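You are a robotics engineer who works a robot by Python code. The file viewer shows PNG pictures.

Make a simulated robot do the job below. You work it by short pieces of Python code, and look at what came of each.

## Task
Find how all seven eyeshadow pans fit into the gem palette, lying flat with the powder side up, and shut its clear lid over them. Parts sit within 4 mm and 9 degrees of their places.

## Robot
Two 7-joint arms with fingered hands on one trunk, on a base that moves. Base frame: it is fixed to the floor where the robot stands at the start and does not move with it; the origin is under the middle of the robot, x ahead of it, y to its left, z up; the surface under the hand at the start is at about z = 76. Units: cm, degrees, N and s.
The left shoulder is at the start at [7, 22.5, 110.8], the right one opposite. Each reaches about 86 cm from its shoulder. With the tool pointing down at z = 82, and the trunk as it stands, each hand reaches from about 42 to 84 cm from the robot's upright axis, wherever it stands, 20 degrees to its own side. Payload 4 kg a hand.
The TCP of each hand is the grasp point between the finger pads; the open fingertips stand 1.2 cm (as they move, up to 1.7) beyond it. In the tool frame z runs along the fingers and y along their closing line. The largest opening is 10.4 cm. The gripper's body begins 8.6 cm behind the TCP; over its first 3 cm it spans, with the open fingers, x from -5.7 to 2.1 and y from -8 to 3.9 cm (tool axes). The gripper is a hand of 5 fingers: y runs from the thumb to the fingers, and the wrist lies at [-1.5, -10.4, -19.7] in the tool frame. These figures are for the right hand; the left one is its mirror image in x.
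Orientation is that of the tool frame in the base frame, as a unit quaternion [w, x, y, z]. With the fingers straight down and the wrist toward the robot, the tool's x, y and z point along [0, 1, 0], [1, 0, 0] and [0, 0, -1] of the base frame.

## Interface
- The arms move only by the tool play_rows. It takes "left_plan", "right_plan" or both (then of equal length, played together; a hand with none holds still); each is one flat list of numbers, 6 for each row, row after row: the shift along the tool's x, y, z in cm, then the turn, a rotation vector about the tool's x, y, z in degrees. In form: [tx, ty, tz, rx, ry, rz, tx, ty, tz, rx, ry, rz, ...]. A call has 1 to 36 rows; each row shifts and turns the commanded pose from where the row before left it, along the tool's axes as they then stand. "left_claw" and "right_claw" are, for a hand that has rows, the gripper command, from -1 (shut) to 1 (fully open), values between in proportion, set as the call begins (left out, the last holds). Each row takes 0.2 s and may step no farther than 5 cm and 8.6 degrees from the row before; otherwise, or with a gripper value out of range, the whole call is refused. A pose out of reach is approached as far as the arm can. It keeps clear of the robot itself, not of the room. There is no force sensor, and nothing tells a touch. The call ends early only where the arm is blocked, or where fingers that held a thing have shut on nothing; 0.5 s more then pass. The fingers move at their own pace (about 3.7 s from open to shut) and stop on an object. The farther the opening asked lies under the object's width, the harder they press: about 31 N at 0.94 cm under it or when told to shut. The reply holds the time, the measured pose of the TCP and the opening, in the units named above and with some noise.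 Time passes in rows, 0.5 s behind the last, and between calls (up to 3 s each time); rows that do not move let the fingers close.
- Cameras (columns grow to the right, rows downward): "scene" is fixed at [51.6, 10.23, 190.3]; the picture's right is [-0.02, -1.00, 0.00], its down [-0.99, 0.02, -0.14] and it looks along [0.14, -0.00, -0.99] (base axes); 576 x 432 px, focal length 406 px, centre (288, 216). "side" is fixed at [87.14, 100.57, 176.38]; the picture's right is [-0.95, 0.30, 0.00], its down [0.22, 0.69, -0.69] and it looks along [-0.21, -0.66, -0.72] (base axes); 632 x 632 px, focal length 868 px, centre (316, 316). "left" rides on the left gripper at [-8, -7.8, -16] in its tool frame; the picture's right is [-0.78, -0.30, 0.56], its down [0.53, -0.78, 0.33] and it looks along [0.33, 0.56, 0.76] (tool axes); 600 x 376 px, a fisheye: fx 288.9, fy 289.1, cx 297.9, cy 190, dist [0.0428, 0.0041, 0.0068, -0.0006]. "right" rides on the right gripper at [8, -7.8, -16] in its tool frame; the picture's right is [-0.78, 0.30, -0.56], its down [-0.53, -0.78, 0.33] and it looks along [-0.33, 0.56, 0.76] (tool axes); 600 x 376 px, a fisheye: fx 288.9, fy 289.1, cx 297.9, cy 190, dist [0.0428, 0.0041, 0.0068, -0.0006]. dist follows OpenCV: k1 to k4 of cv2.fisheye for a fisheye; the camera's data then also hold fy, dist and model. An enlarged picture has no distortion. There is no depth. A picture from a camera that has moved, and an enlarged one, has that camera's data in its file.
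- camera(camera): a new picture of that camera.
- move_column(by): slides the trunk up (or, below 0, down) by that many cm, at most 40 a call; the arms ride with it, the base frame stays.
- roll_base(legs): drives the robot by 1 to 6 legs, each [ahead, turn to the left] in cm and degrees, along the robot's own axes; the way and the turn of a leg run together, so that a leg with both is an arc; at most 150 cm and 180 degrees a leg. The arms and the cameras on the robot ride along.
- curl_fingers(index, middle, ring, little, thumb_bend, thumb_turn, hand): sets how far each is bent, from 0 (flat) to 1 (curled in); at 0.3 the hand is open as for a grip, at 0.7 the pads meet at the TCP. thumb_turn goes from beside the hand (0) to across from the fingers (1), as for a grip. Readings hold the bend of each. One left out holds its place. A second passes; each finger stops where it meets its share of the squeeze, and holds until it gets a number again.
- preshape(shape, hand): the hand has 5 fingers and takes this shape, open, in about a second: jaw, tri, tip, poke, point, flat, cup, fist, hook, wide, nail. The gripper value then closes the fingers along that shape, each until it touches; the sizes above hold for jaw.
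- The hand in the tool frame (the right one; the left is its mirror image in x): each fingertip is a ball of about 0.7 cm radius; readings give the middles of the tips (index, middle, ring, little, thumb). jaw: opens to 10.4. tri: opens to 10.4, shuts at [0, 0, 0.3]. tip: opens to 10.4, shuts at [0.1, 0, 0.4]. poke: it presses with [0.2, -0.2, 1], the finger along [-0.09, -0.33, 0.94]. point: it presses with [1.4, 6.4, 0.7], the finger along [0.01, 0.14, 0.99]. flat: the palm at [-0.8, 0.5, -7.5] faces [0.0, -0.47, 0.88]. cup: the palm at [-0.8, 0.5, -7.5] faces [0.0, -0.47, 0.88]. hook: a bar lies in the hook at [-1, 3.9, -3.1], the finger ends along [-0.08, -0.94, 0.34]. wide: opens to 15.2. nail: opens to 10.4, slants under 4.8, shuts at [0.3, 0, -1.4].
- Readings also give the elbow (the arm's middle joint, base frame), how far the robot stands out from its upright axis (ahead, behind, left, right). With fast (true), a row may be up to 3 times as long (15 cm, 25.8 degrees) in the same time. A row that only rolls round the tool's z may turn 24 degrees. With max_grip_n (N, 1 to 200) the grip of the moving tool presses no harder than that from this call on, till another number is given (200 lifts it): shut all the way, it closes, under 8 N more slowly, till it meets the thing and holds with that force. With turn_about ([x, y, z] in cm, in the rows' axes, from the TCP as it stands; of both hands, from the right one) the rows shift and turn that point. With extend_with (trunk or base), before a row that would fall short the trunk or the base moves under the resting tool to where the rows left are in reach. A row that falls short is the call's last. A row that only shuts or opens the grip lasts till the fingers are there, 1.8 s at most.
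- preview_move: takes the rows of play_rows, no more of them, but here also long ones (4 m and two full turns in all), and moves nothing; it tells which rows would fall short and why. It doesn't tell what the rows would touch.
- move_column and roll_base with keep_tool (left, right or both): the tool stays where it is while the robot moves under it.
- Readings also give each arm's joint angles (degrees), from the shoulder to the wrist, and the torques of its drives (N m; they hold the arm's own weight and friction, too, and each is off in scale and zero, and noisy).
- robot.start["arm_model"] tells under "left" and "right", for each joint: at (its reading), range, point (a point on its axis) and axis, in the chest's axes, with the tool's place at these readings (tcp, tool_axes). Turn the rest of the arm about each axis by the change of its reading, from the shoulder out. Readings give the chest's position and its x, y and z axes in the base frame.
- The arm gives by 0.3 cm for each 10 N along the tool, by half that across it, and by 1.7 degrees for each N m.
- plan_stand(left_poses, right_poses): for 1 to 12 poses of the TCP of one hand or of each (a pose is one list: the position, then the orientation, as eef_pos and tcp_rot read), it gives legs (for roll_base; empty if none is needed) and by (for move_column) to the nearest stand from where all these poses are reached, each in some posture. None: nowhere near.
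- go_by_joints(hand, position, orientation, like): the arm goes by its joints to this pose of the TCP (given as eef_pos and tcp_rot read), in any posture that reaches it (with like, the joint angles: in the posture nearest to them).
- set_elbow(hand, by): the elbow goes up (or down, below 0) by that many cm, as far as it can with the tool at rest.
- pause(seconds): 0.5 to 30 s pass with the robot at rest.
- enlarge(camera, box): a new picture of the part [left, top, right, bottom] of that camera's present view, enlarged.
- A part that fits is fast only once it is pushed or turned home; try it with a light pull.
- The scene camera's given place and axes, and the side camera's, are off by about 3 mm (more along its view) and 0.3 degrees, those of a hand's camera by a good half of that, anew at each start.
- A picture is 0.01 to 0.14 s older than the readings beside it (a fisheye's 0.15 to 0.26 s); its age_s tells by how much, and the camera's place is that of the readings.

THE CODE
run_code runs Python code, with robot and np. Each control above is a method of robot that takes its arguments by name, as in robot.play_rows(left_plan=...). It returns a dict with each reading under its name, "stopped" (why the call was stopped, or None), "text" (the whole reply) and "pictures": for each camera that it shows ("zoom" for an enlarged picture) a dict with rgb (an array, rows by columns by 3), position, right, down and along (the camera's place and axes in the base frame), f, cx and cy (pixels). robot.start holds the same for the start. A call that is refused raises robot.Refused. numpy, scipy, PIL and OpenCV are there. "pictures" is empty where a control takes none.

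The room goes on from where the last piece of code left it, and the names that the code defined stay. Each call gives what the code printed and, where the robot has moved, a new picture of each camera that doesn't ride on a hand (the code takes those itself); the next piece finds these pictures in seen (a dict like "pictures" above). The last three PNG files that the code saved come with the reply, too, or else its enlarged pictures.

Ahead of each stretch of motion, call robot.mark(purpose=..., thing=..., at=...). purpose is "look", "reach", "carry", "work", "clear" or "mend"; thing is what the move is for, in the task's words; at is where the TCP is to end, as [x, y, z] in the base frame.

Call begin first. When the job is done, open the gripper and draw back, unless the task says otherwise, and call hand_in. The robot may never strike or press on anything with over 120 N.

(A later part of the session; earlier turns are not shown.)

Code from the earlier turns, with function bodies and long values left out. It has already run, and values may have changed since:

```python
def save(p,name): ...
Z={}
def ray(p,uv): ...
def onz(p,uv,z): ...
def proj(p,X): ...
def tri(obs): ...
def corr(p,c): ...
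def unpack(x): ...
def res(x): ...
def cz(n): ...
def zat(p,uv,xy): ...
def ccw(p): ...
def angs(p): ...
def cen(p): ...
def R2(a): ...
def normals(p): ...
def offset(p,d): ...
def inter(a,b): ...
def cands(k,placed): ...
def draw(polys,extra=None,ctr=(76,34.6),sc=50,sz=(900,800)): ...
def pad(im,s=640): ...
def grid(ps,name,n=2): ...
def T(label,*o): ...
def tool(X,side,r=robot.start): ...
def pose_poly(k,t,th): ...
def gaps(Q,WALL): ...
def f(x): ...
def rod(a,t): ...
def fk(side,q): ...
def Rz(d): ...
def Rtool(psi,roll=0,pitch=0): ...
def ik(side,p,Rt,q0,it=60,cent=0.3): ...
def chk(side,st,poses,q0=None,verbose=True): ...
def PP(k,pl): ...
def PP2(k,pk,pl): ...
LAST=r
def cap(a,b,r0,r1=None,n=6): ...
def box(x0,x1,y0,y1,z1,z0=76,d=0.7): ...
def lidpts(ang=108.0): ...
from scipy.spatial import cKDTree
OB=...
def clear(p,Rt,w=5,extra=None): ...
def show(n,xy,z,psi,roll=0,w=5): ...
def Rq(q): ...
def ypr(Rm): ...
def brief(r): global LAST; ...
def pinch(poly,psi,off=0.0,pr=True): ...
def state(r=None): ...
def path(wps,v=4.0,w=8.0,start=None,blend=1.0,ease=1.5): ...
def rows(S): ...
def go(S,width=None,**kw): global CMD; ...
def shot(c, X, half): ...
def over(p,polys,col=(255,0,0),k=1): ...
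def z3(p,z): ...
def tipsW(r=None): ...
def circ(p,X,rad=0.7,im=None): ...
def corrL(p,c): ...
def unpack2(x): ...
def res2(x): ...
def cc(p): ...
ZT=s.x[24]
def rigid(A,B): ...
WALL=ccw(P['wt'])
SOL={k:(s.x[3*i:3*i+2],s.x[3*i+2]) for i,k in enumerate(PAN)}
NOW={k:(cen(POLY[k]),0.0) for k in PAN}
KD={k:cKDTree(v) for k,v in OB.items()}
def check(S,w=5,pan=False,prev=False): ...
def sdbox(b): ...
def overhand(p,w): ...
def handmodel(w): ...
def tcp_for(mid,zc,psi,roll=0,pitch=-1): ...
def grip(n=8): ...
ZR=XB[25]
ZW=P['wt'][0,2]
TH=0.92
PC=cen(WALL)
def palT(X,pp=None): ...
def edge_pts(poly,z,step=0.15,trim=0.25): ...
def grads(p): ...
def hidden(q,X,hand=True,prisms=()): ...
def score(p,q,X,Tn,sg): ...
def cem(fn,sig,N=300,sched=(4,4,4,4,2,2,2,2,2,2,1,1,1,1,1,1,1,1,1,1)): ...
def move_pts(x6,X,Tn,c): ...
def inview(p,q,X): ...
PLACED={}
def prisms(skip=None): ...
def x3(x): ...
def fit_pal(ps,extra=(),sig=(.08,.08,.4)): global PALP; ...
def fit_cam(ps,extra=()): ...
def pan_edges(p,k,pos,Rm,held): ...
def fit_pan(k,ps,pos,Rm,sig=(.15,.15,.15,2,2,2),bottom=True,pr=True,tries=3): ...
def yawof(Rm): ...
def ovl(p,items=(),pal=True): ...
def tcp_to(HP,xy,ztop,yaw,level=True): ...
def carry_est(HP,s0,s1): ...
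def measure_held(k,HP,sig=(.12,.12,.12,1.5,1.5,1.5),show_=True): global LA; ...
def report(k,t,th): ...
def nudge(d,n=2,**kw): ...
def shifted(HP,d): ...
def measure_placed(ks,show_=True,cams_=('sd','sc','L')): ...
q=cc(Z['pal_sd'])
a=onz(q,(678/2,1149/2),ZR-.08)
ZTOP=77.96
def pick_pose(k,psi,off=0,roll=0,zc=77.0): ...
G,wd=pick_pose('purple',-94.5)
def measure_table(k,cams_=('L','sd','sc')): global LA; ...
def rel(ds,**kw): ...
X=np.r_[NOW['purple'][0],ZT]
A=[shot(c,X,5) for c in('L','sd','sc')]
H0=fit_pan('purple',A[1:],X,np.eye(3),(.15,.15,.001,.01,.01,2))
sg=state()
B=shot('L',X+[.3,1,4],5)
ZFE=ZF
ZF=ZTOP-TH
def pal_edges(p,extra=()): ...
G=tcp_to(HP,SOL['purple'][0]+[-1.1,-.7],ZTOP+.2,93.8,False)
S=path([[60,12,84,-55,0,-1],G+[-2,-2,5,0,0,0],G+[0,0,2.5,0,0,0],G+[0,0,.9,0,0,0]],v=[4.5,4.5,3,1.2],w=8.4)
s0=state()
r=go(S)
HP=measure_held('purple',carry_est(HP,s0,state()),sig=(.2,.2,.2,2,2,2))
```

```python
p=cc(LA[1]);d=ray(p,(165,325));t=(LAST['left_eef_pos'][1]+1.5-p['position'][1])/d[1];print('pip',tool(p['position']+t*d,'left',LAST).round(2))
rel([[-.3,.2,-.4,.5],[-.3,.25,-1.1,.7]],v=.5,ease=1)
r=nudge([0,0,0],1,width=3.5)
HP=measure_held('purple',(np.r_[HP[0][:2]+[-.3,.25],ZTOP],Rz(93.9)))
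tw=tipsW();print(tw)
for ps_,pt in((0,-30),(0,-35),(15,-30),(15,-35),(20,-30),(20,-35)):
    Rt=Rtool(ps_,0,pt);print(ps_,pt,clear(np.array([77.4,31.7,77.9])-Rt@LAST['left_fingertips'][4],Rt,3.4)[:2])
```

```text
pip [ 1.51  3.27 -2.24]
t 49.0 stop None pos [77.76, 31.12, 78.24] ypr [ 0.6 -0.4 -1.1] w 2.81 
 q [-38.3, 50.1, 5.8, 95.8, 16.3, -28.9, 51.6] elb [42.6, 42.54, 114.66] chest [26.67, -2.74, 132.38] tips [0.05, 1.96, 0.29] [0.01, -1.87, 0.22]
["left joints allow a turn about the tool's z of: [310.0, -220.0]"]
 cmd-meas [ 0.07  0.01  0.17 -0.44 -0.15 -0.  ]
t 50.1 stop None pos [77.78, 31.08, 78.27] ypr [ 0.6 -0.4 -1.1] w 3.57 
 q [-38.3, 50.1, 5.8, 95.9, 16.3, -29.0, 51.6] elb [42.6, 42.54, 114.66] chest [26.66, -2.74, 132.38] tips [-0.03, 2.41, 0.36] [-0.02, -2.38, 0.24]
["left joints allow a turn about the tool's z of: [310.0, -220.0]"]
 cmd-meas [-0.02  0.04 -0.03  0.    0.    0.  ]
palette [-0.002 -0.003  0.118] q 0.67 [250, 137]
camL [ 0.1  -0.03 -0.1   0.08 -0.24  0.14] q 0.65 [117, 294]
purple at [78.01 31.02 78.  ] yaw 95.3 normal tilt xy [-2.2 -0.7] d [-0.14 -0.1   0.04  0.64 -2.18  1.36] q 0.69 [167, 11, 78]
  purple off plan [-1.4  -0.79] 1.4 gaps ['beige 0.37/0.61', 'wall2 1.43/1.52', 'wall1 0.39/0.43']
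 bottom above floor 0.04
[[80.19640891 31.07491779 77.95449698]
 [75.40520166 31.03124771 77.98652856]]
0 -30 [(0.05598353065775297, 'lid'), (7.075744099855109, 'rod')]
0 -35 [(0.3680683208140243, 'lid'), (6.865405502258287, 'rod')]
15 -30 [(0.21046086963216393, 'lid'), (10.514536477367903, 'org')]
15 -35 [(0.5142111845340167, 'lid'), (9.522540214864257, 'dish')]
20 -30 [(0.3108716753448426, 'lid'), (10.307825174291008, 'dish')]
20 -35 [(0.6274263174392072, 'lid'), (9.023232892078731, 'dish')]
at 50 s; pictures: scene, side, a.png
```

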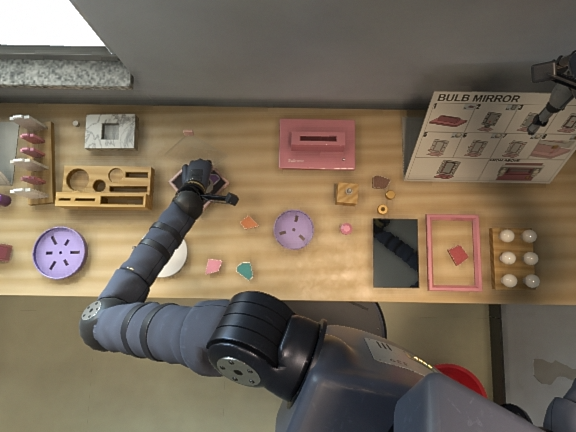

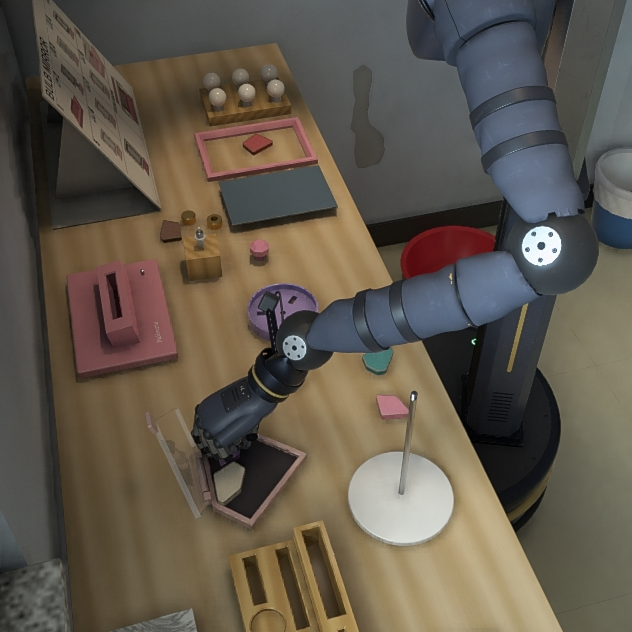

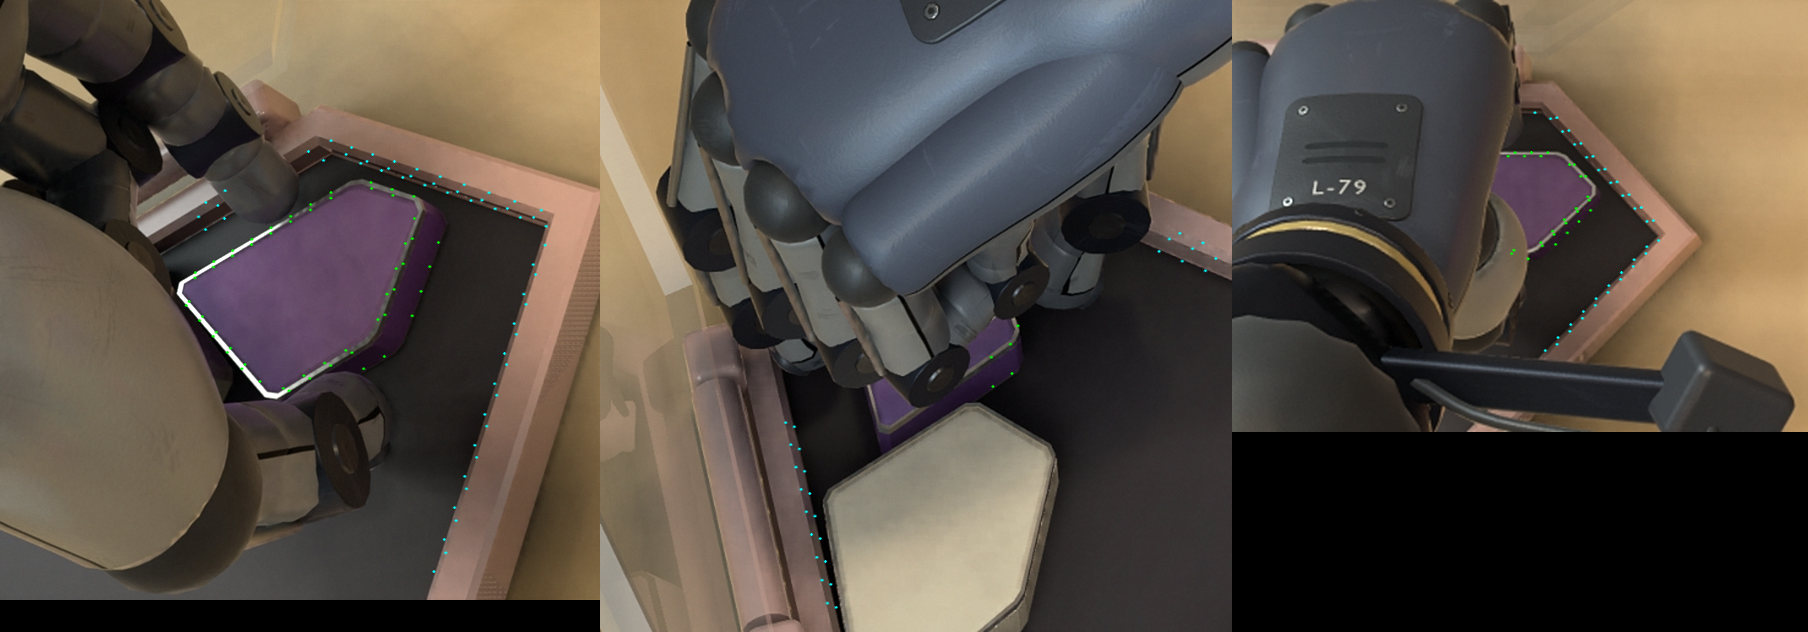

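```python
def about(S,pt): return np.array([np.r_[s[:3]-Rtool(*s[3:])@pt,s[3:]] for s in S])
tp=np.array(LAST['left_fingertips'][4]);s0=state();t0=np.r_[tipsW()[1],s0[3:]]
S=about(path([np.r_[t0[:3]+[-.05,0,.1],6,0,-20],np.r_[t0[:3]+[.1,.05,.1],15,0,-33],np.r_[t0[:3]+[1.45,.8,.1],15,0,-33]],v=[1,1,.4],w=7,start=t0,ease=1),tp);check(S,3.4)
robot.mark(purpose="work",thing="purple eyeshadow pan",at=S[-1,:3].round(1).tolist())
r=go(S)
PLACED['purple']=(HP[0][:2]+[1.3,.75],np.radians(94));measure_placed(['purple','beige'])
```

```text
10 rows; clear [(0.3, 'lid'), (9.2, 'rod'), (9.9, 'dish'), (10.3, 'org')]
t 52.6 stop None pos [78.59, 32.29, 79.86] ypr [ 14.9   0.3 -32.9] w 3.45 
 q [-26.1, 1.2, 35.4, 92.7, -28.5, -3.3, 45.5] elb [31.51, 21.78, 102.08] chest [26.65, -2.74, 132.38] tips [-0.03, 2.47, 0.36] [0.08, -2.46, 0.38]
["left joints allow a turn about the tool's z of: [270.0, -20.0]"]
 cmd-meas [ 0.06  0.04 -0.28  0.1  -0.26 -0.08]
palette [-0.001 -0.006  0.144] q 0.67 [249, 168]
camL [ 0.05 -0.14 -0.06 -0.22 -0.16  0.03] q 0.68 [89, 262]
purple at [79.49 32.16 78.13] yaw 91.2 normal tilt xy [-1.8  2.9] d [ 0.19  0.39  0.17 -2.9  -1.89 -2.84] q 0.34 [77, 67, 147]
  purple off plan [0.08 0.36] -2.8 gaps ['beige -0.02/-0.02', 'wall2 0.10/-0.12', 'wall1 0.37/0.30']
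camL [ 0.1  -0.2  -0.08 -0.06 -0.14  0.2 ] q 0.69 [55, 268]
beige at [78.95 36.16 77.96] yaw 183.7 normal tilt xy [0.7 0.4] d [ 0.01 -0.   -0.   -0.42  0.71  0.14] q 0.63 [220, 23, 64]
  beige off plan [-0.04  0.1 ] -2.5 gaps ['purple -0.03/-0.03', 'wall2 0.18/0.00', 'wall3 0.02/-0.02']
at 53 s; pictures: scene, side, a.png
```

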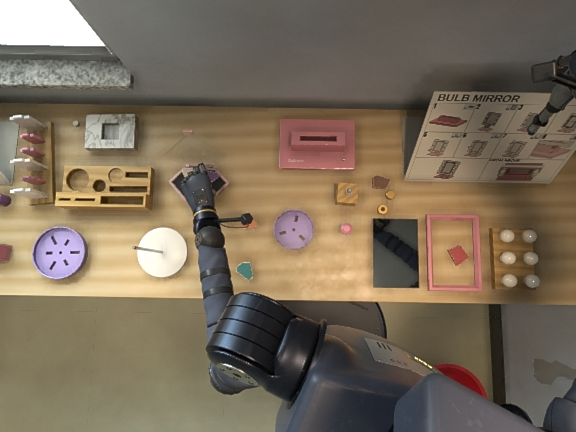

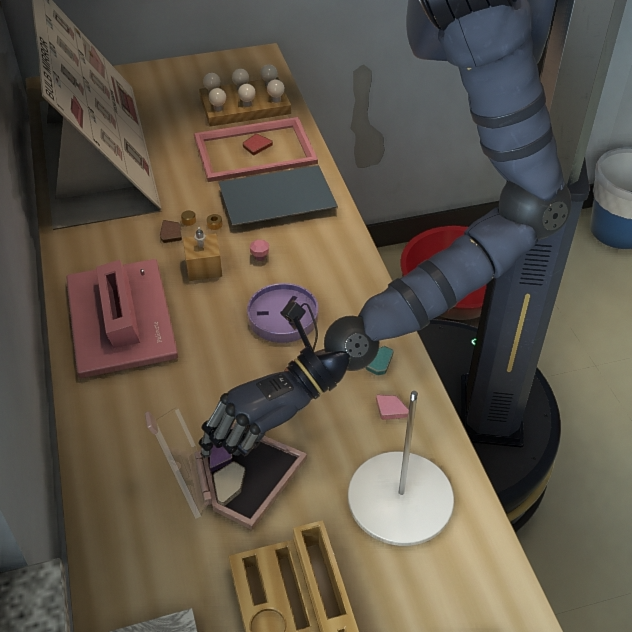

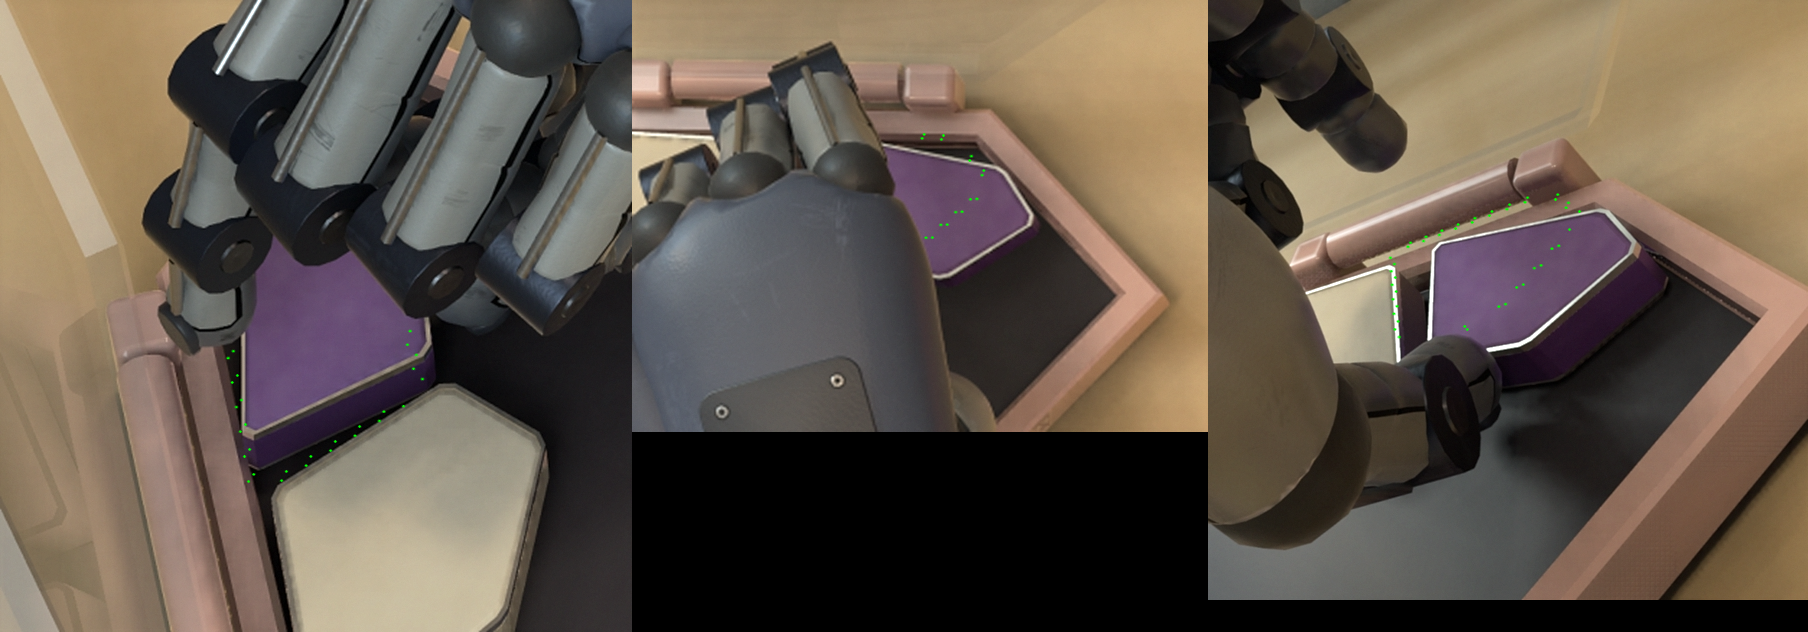

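```python
PLACED['purple']=(np.array([79.15,31.05]),np.radians(85));measure_placed(['purple']);measure_placed(['purple'])
Q=pose_poly('purple',*PLACED['purple']);print(Q.round(2),tipsW())
```

```text
palette [-0.    -0.007  0.154] q 0.67 [246, 163]
camL [ 0.04 -0.14 -0.07 -0.19 -0.18 -0.  ] q 0.69 [82, 255]
purple at [79.03 31.22 77.94] yaw 84.4 normal tilt xy [-1.2 -0.1] d [-0.12  0.17 -0.02  0.1  -1.24 -0.63] q 0.71 [76, 83, 153]
  purple off plan [-0.38 -0.59] -9.6 gaps ['beige 0.98/0.60', 'wall2 0.75/0.02', 'wall1 0.21/-0.03']
palette [-0.    -0.006  0.156] q 0.67 [249, 174]
camL [ 0.04 -0.13 -0.06 -0.22 -0.2   0.02] q 0.69 [93, 265]
purple at [79.04 31.22 77.93] yaw 84.4 normal tilt xy [-1.2 -0.2] d [ 0.    0.   -0.03  0.17 -1.2   0.04] q 0.73 [78, 76, 147]
  purple off plan [-0.37 -0.59] -9.5 gaps ['beige 0.98/0.60', 'wall2 0.74/0.01', 'wall1 0.21/-0.04']
[[77.69 32.79]
 [77.36 30.55]
 [78.71 28.52]
 [79.95 29.32]
 [80.82 33.55]] [[80.79157884 32.84001294 80.90016172]
 [76.77163693 31.89657783 78.20435066]]
at 53 s; pictures: a.png
```

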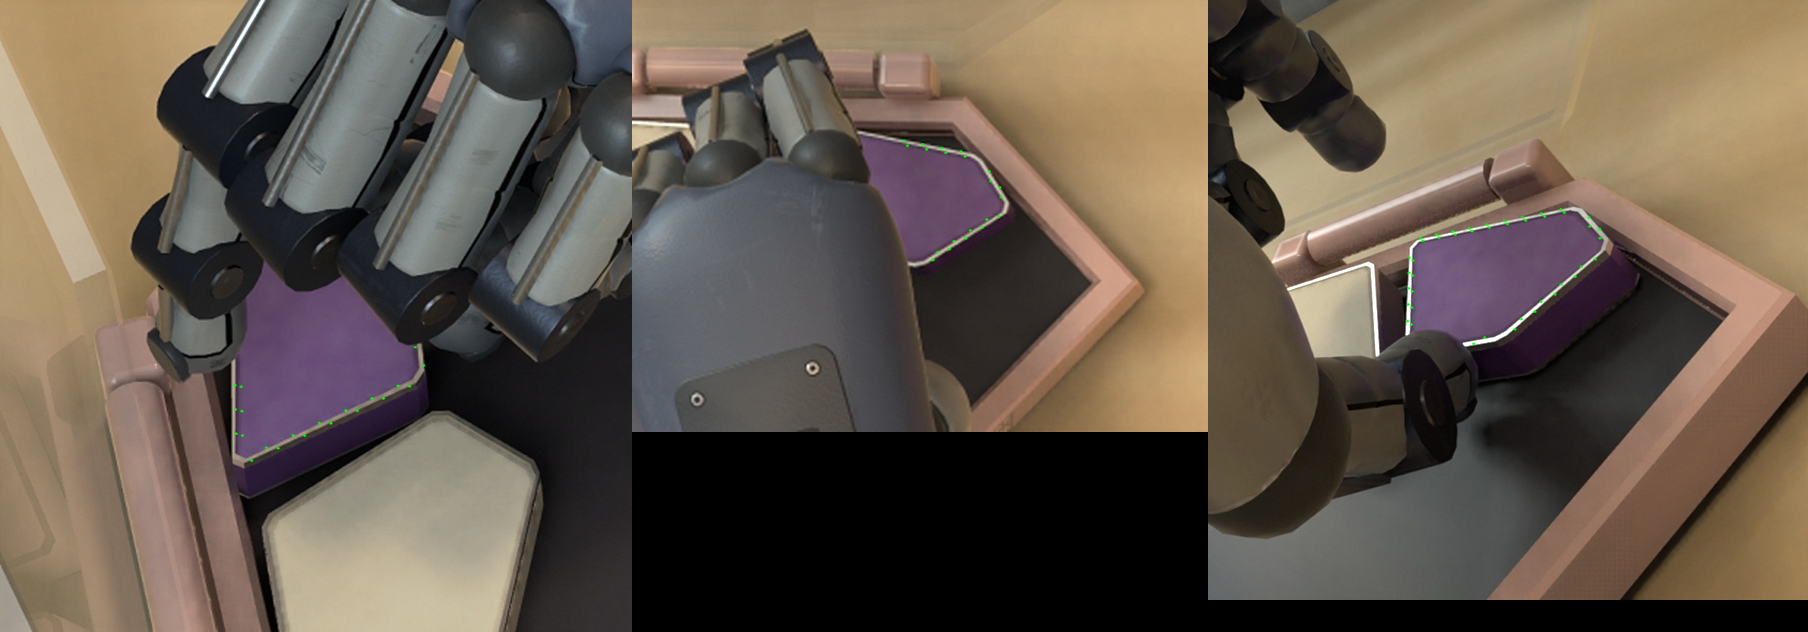

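```python
def Dpt(p,X):
    D_=p['D'];c=cc(p)['position'];return X+D_[:3]+np.cross(np.radians(D_[3:]),X-c)
def true_off(X):
    ps=[shot('L',X,5),shot('L',[*PC,ZR],9)];fit_cam(ps);return Dpt(ps[0],X)-X
def ball_at(k,t,th,e,fr,rad=0.68):
    Q=pose_poly(k,t,th);return Q[e]*(1-fr)+Q[(e+1)%len(Q)]*fr+normals(Q)[e]*rad
tp=np.array(LAST['left_fingertips'][4]);s0=state();t0=np.r_[tipsW()[1],s0[3:]];t0[:3]+=true_off(t0[:3]);print(t0)
b0=ball_at('beige',*PLACED['beige'],4,.7);b1=ball_at('beige',SOL['beige'][0]+[.075,.03],np.radians(186.15),4,.7)
p0=ball_at('purple',*PLACED['purple'],1,.55);p1=ball_at('purple',SOL['purple'][0]+[.08,.1],np.radians(93.95),1,.55);print(b0,b1,p0,p1)
zz=78.05
wp=[[76.2,32.2,zz+.1,15,0,-28],[75.2,34.3,zz+.1,15,0,-25],[*(b0+[-.45,0]),zz,15,0,-25],[*(b0+[-.1,0]),zz,15,0,-25],[b1[0]+.15,(b0[1]+b1[1])/2,zz,15,0,-25],[b1[0]+.16,(b0[1]+b1[1])/2,zz,15,0,-25],
[*(b0+[-.7,0]),zz+.3,16,0,-25],[75.2,34,zz+.5,22,0,-25],[76.2,30,zz+.4,40,0,-28],[*(p0+[-.3,-.15]),zz,45,0,-30],[*p1,zz,45,0,-30]]
S=about(path(wp,v=[1.2,1.8,1.2,.4,.25,.012,1,1.8,2.2,1.2,.35],w=7,start=t0,ease=.8),tp);check(S,3.4,prev=True)
```

```text
camL [ 0.09 -0.19 -0.09 -0.04 -0.17  0.15] q 0.69 [177, 265]
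[ 76.8578763   31.72481626  78.13564866  14.90256673   0.25779527
 -32.92346904]
[76.19096782 36.03605117] [76.31740942 35.84926262] [77.5372024  29.05772059] [78.36229984 29.52259101]
18 rows; clear [(0.4, 'lid'), (6.3, 'org'), (7.0, 'rod'), (9.8, 'dish')]
every row is in reach
at 53 s; pictures: scene, side, 266_zoom.png, 268_zoom.png
```

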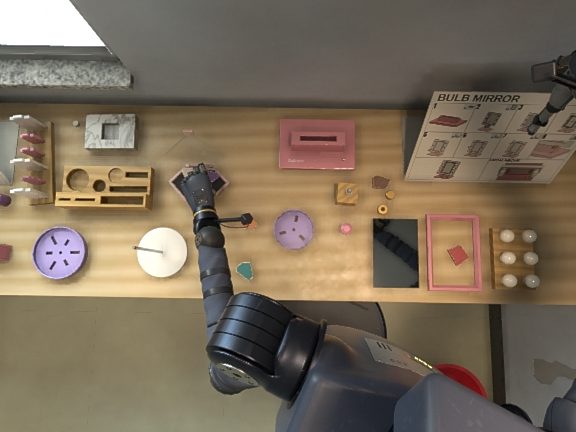

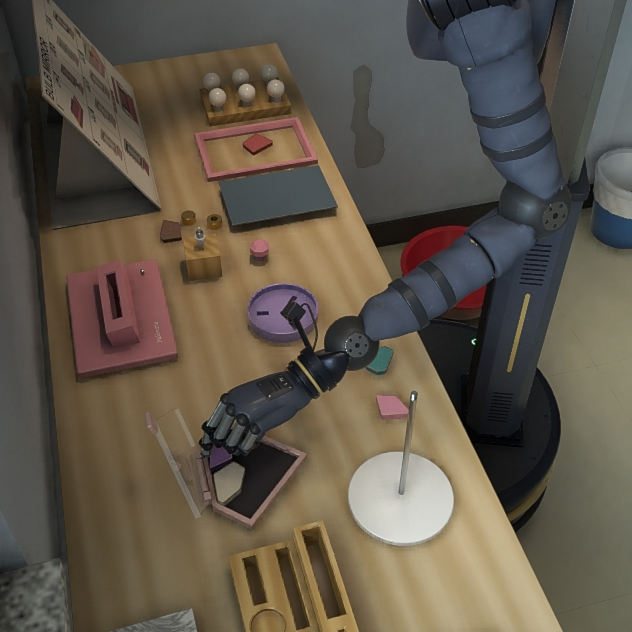

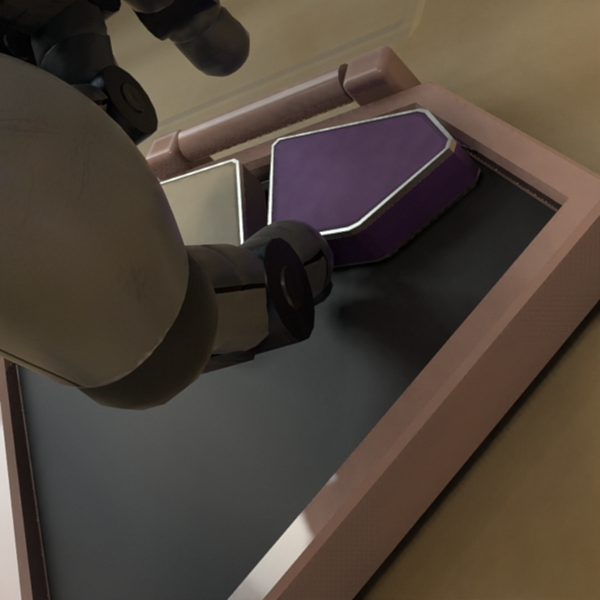

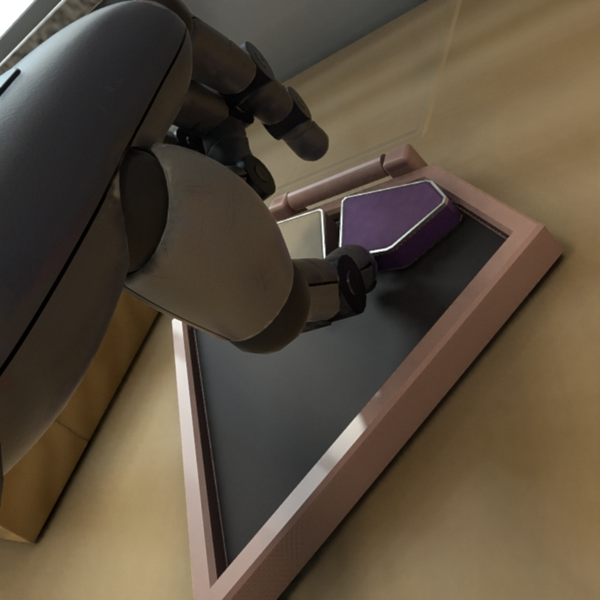

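```python
S=about(path(wp[:5],v=[1.0,1.5,1.1,.4,.2],w=7,start=t0,ease=.8),tp)
robot.mark(purpose="work",thing="beige eyeshadow pan",at=S[-1,:3].round(1).tolist())
r=go(S);PLACED['beige']=(PLACED['beige'][0]+[.05,-.03],np.radians(185));measure_placed(['beige']);print(tipsW()[1]+true_off(tipsW()[1]),wp[4])
```

```text
t 54.7 stop None pos [78.42, 36.66, 79.51] ypr [ 15.   -0.2 -25.2] w 3.46 
 q [-32.7, 15.7, 29.4, 91.7, -16.8, -12.4, 50.5] elb [32.57, 30.44, 104.87] chest [26.65, -2.74, 132.38] tips [-0.03, 2.47, 0.36] [0.0, -2.57, 0.32]
["left joints allow a turn about the tool's z of: [280.0, -50.0]"]
 cmd-meas [ 0.07 -0.26 -0.08  0.05  0.18  0.19]
palette [0.009 0.003 0.111] q 0.65 [187, 169]
camL [ 0.24 -0.13 -0.01  0.12 -0.18  0.09] q 0.64 [42, 251]
beige at [79.11 36.11 77.93] yaw 186.4 normal tilt xy [-0.6 -0.3] d [ 0.11 -0.03 -0.03  0.26 -0.65  1.37] q 0.68 [80, 114, 189]
  beige off plan [0.11 0.04] 0.2 gaps ['purple 0.90/0.37', 'wall2 -0.04/-0.03', 'wall3 -0.03/-0.03']
camL [ 0.23 -0.11 -0.01  0.09 -0.22  0.05] q 0.66 [100, 251]
[76.57205453 36.01304532 78.17105743] [np.float64(76.46740942166663), np.float64(35.942656896050984), 78.05, 15, 0, -25]
at 55 s; pictures: scene, side, a.png
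```

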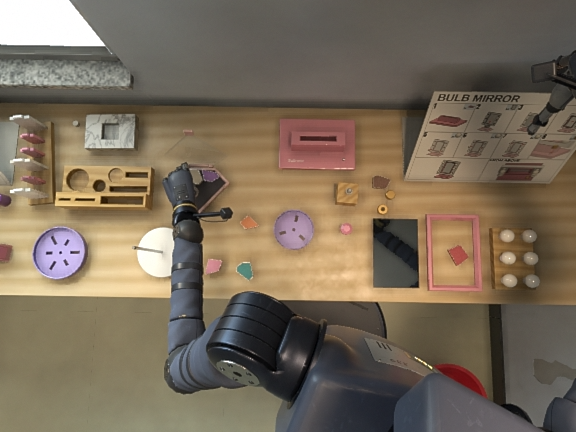

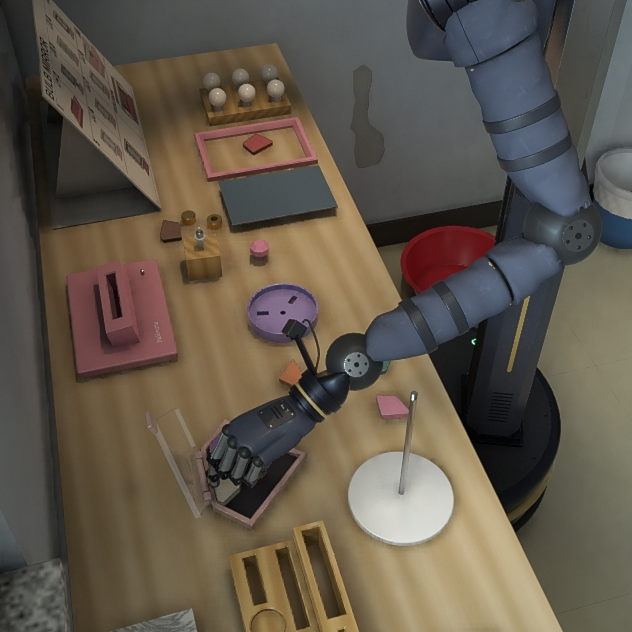

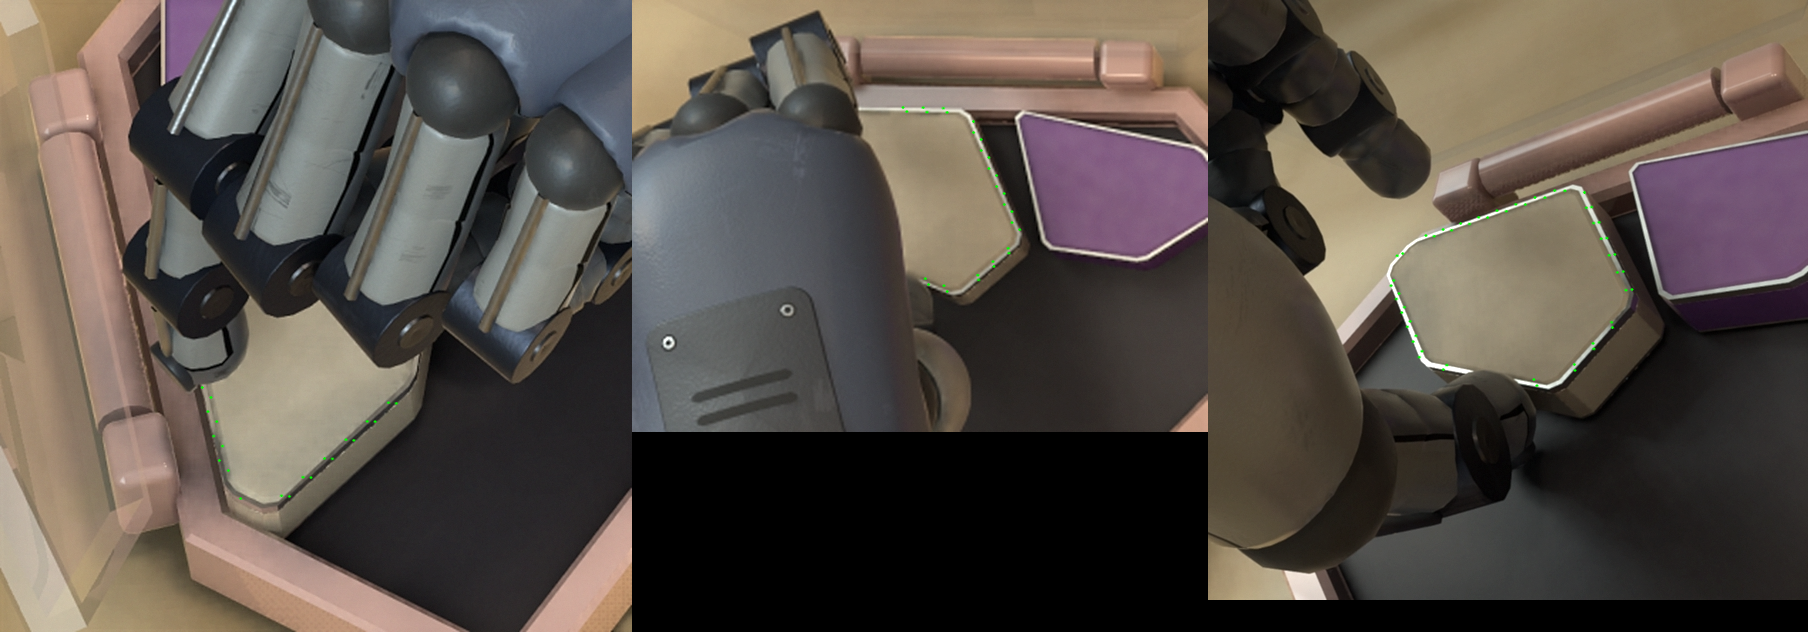

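```python
t0=np.array(wp[4],float);t0[:3]+=[.1,.05,.05]
w2_=wp[6:];w2_[-1]=[p1[0]+.08,p1[1]+.1,zz,45,0,-30]
S=about(path(w2_,v=[1,1.8,2.2,1.0,.3],w=7,start=t0,ease=.8),tp)
robot.mark(purpose="work",thing="purple eyeshadow pan",at=S[-1,:3].round(1).tolist())
r=go(S);PLACED['purple']=(SOL['purple'][0]+[.08,0.0],np.radians(94));measure_placed(['purple','beige']);print(tipsW()[1]+true_off(tipsW()[1]),w2_[-1])
```

```text
t 58.2 stop None pos [79.76, 31.3, 79.37] ypr [ 45.2  -0.  -29.7] w 3.5 
 q [-21.0, 13.0, 10.5, 92.6, -55.9, -56.5, 94.2] elb [36.99, 25.67, 101.67] chest [26.64, -2.75, 132.38] tips [-0.03, 2.47, 0.36] [0.0, -2.57, 0.32]
["left joints allow a turn about the tool's z of: [110.0, -260.0]"]
 cmd-meas [ 0.11 -0.36  0.24 -0.2   0.03 -0.26]
palette [ 0.002 -0.006  0.071] q 0.67 [254, 173]
camL [ 0.1  -0.02 -0.08  0.14 -0.09 -0.01] q 0.69 [61, 197]
purple at [79.54 32.01 77.89] yaw 93.7 normal tilt xy [ 0.  -0.2] d [ 0.06  0.21 -0.07  0.21  0.01 -0.32] q 0.65 [85, 111]
  purple off plan [0.13 0.21] -0.2 gaps ['beige -0.02/-0.03', 'wall2 -0.03/-0.06', 'wall1 0.14/0.14']
camL [ 0.09 -0.04 -0.08  0.17 -0.13 -0.  ] q 0.69 [9, 198]
beige at [79.08 36.13 77.94] yaw 186.5 normal tilt xy [ 0.1 -1.6] d [-0.03  0.03 -0.02  1.56  0.13  0.14] q 0.59 [220, 83, 78]
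  beige off plan [0.09 0.07] 0.4 gaps ['purple 0.02/-0.00', 'wall2 -0.02/0.00', 'wall3 -0.04/-0.03']
camL [ 0.1  -0.02 -0.09  0.15 -0.08 -0.01] q 0.69 [106, 198]
[78.41918087 29.84328992 77.77681486] [np.float64(78.44229984401338), np.float64(29.622591005524576), 78.05, 45, 0, -30]
at 58 s; pictures: scene, side, a.png
```

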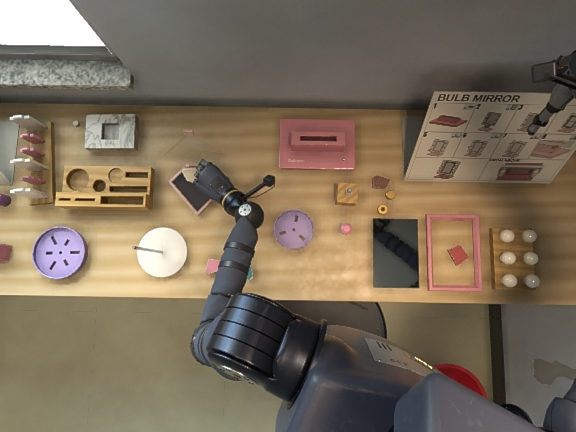

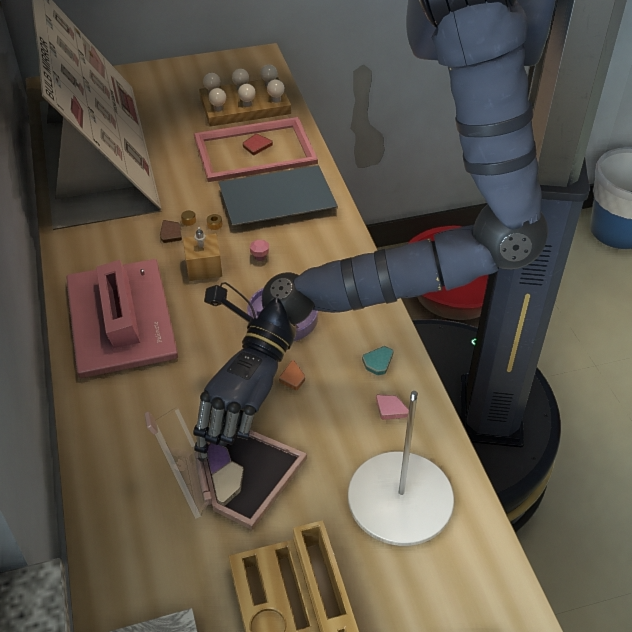

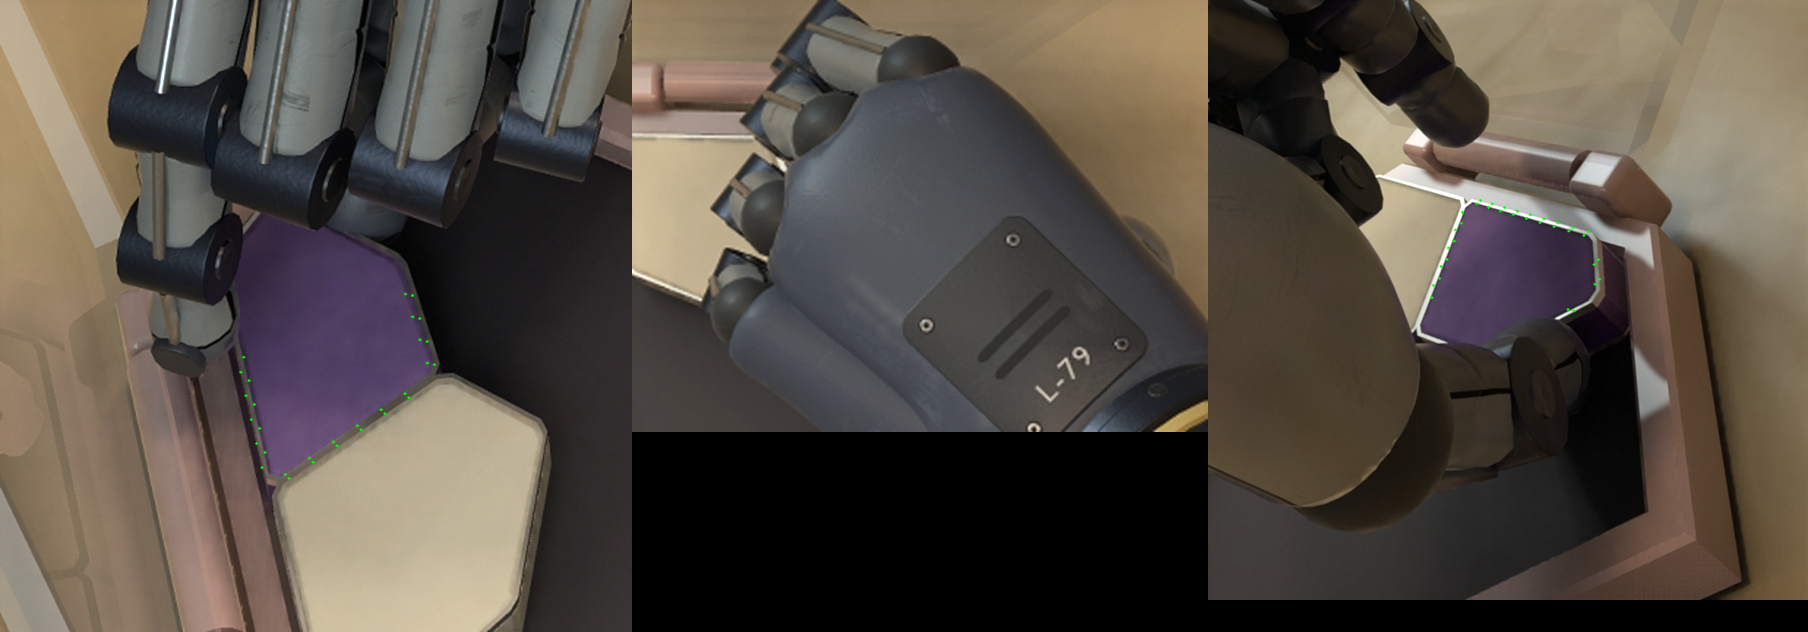

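```python
for ps_,off in((132.5,0),(128,0),(125,0),(26,0)):print(ps_,off,end='');pick_pose('orange',ps_,off)
G,wd=pick_pose('orange',130,0,-5);s0=state()
S=path([s0+[-.6,-.5,.6,0,0,0],[75,27,84,70,0,-15],G+[0,0,4.5,0,0,0],G+[0,0,1.8,0,0,0],G],v=[1,3,4,2,1],w=8.4);check(S,5,prev=True)
```

```text
132.5 0  index edge 0 at 1.85/2.49 angle -1.2;  thumb edge 2 at 2.61/4.31 angle -1.4; width 3.28
128 0  index edge 0 at 1.65/2.49 angle 3.3;  thumb edge 2 at 2.43/4.31 angle -5.9; width 3.3
125 0  index edge 0 at 1.52/2.49 angle 6.3;  thumb edge 2 at 2.32/4.31 angle -8.9; width 3.33
26 0  index edge 3 at 0.76/3.21 angle 13.9;  thumb edge 1 at 1.77/3.90 angle 13.8; width 3.37
  index edge 0 at 1.74/2.49 angle 1.3;  thumb edge 2 at 2.51/4.31 angle -3.9; width 3.29
17 rows; clear [(0.1, 'lid'), (3.0, 'dish'), (11.4, 'pinkbase'), (12.2, 'org')]
every row is in reach
at 58 s; pictures: scene, side
```

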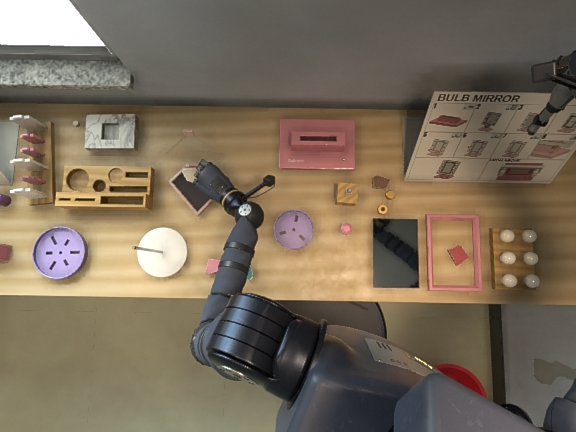

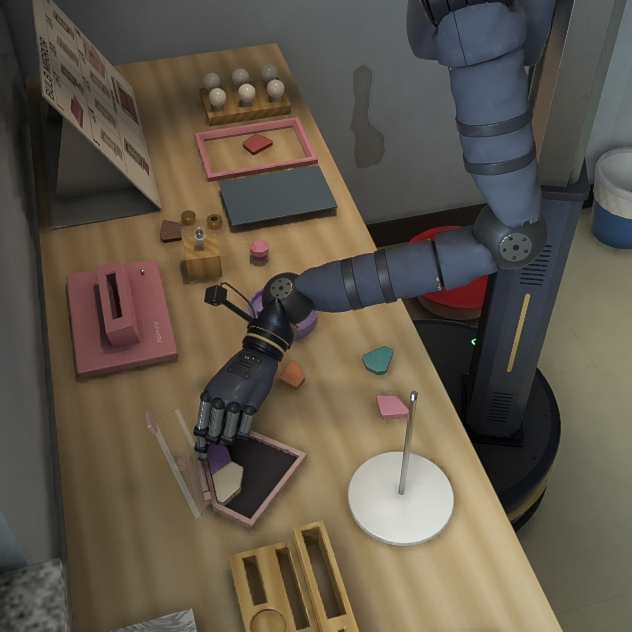

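```python
G,wd=pick_pose('orange',131,0,-5)
robot.mark(purpose="reach",thing="orange eyeshadow pan",at=G[:3].round(1).tolist())
S=path([s0+[-1.3,-.8,1.3,0,0,0],[75,27,84,70,0,-15],G+[0,0,4.5,0,0,0],G+[0,0,1.8,0,0,0]],v=[1.8,3,4,2],w=8.4,ease=1.2);check(S,4)
r=go(S,width=wd+1.5);HL,Hf=measure_table('orange');measure_placed(['purple','beige'],False,('sd','sc'))
```

```text
index edge 0 at 1.78/2.49 angle 0.3;  thumb edge 2 at 2.55/4.31 angle -2.9; width 3.29
15 rows; clear [(0.4, 'lid'), (3.7, 'dish'), (11.5, 'pinkbase'), (12.3, 'org')]
t 61.7 stop None pos [65.24, 20.41, 79.37] ypr [130.7  -5.2  -1. ] w 4.72 
 q [-7.2, -7.7, 20.1, 101.5, -37.2, -114.0, 128.5] elb [38.92, 12.07, 99.4] chest [26.59, -2.77, 132.27] tips [-0.05, 3.08, 0.34] [0.06, -3.2, 0.27]
["left joints allow a turn about the tool's z of: [200.0, 0.0]"]
 cmd-meas [ 0.06  0.03 -0.2   0.26  0.15  0.02]
orange at [65.27 20.33 76.95] yaw 0.1 normal tilt xy [ 0.1 -0.1] d [-0.18 -0.06 -0.08  0.08  0.14  0.1 ] q 0.64 [156]
orange at [65.48 20.42 77.02] yaw 359.9 normal tilt xy [-0.  0.] d [ 0.03  0.03 -0.   -0.   -0.   -0.07] q 0.55 [191]
palette [ 0.005 -0.007  0.129] q 0.66 [330, 264]
purple at [79.47 31.96 77.93] yaw 94.4 normal tilt xy [-1.   1.6] d [-0.07 -0.05 -0.03 -1.59 -0.96  0.69] q 0.62 [150, 175]
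  purple off plan [0.06 0.16] 0.5 gaps ['beige 0.00/0.03', 'wall2 0.03/0.05', 'wall1 0.14/0.15']
beige at [79.06 36.09 77.97] yaw 186.2 normal tilt xy [-0.   0.9] d [-0.03 -0.04  0.01 -0.91 -0.03 -0.27] q 0.55 [220, 210]
  beige off plan [0.06 0.03] 0.1 gaps ['purple -0.03/0.01', 'wall2 0.01/0.02', 'wall3 0.01/0.01']
at 62 s; pictures: scene, side, a.png
```

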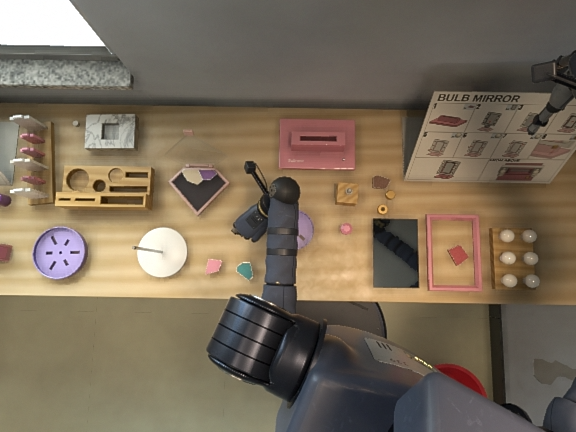

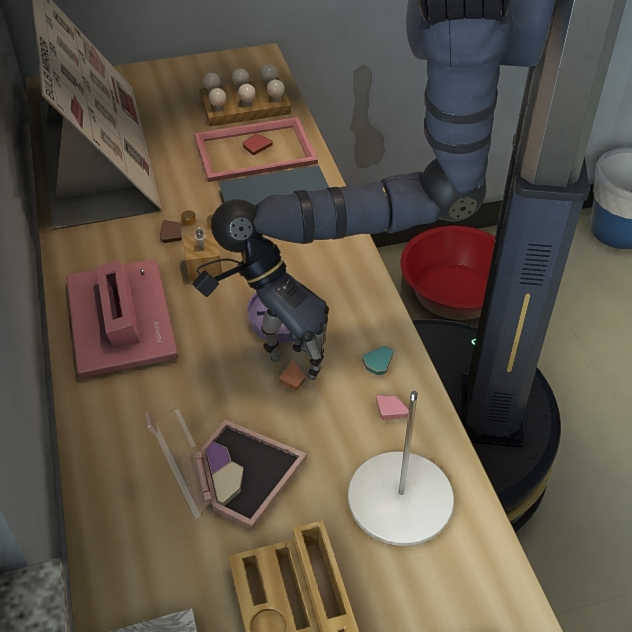

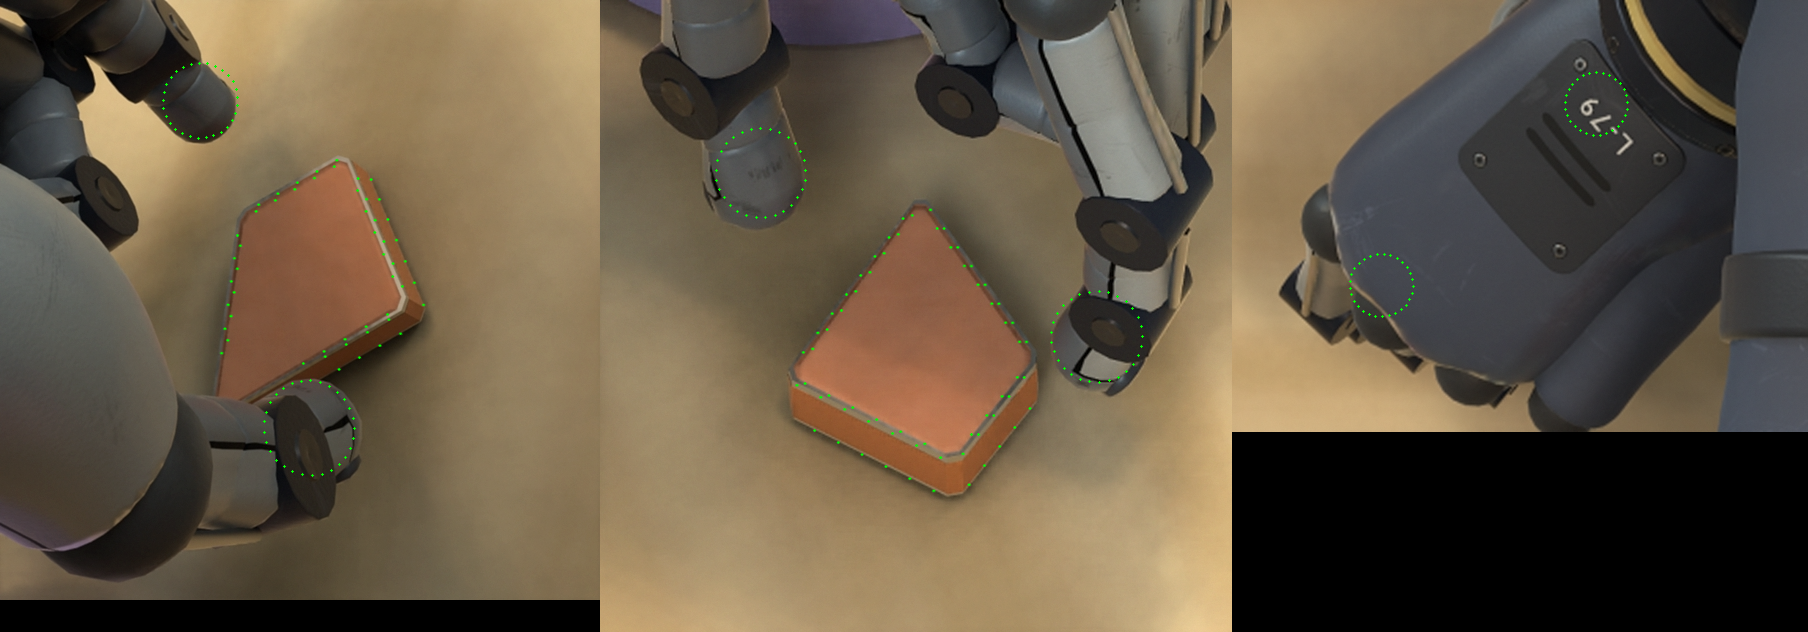

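```python
def take(k,d,wd,at):
    global H0,sg,HA
    rel([d],v=.8,ease=1);r=grip(7);X=np.r_[NOW[k][0],ZT];HA=[shot(c,X,5) for c in('L','sd','sc')];sg=state()
    H0=fit_pan(k,HA[:1],X,np.eye(3),(.15,.15,.1,.5,.5,2));fit_pan(k,HA[1:],X,np.eye(3),(.15,.15,.001,.01,.01,2))
    robot.mark(purpose="carry",thing=k+" eyeshadow pan",at=at)
    return abs(r['left_grip_width']-wd)<0.6
ok=take('orange',[-.05,-.04,-2.0,.8],wd,[77.1,29.2,78.9])
if ok:
    G=tcp_to(H0,SOL['orange'][0]+[.04,.08],ZTOP+1.3,272,False);print(G)
    S=path([sg+[0,0,1.3,0,0,0],sg+[1.5,1,4,-10,0,0],G+[-.5,-.4,1.8,4,0,0],G],v=[.9,2,3,1],w=8.4);check(S,3.3,True)
    r=go(S);HP=measure_held('orange',carry_est(H0,sg,state()),sig=(.2,.2,.2,2,2,2))
```

```text
t 62.7 stop None pos [65.09, 20.42, 77.13] ypr [131.7  -5.4  -1. ] w 4.72 
 q [-8.2, -3.1, 16.0, 97.2, -30.4, -114.0, 136.0] elb [39.07, 14.44, 99.32] chest [26.6, -2.72, 132.31] tips [-0.05, 3.08, 0.34] [0.06, -3.2, 0.27]
["left joints allow a turn about the tool's z of: [360.0, -20.0]"]
 cmd-meas [ 0.1  -0.05  0.24 -0.18  0.26 -0.02]
t 64.2 stop None pos [65.09, 20.45, 77.16] ypr [131.6  -5.2  -1. ] w 2.72 
 q [-8.2, -3.2, 16.0, 97.3, -30.3, -113.9, 135.9] elb [39.07, 14.44, 99.32] chest [26.59, -2.76, 132.31] tips [0.04, 1.8, 0.42] [0.01, -2.5, 0.3]
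["left joints allow a turn about the tool's z of: [360.0, -20.0]"]
orange at [65.54 20.01 77.03] yaw 359.5 normal tilt xy [ 0.5 -0.4] d [ 0.08 -0.38  0.01  0.44  0.51 -0.47] q 0.63 [125]
orange at [65.75 20.15 77.02] yaw 359.7 normal tilt xy [-0.  0.] d [ 0.3  -0.24  0.   -0.   -0.   -0.28] q 0.54 [161]
[77.37694244 29.61541799 79.3871186  44.04501655 -5.15492323 -0.98573032]
16 rows; clear [(1.3, 'lid'), (3.6, 'dish'), (11.8, 'org'), (12.8, 'disc')]
t 67.9 stop None pos [77.6, 29.51, 79.64] ypr [44.1 -5.3 -1.3] w 2.65 
 q [-27.7, 31.0, 10.2, 103.4, -4.6, -63.3, 81.7] elb [39.2, 34.85, 106.38] chest [26.56, -2.84, 132.24] tips [0.04, 1.8, 0.42] [0.01, -2.5, 0.3]
["left joints allow a turn about the tool's z of: [350.0, -200.0]"]
 cmd-meas [-0.22  0.11 -0.25 -0.06  0.16  0.27]
palette [ 0.003 -0.006  0.103] q 0.67 [258, 162]
camL [ 0.1  -0.16  0.08 -0.09 -0.3   0.1 ] q 0.55 [95, 129]
orange at [77.43 28.95 79.45] yaw 272.8 normal tilt xy [-1.1 -2.3] d [ 0.25 -0.1  -0.06  1.66 -0.43  0.72] q 0.65 [122, 38]
  orange off plan [ 0.5  -0.12] 0.8 gaps ['purple -0.03/-0.00', 'wall1 -0.37/-0.35', 'wall0 0.30/0.36']
 bottom above floor 1.49
at 68 s; pictures: scene, side, a.png
```

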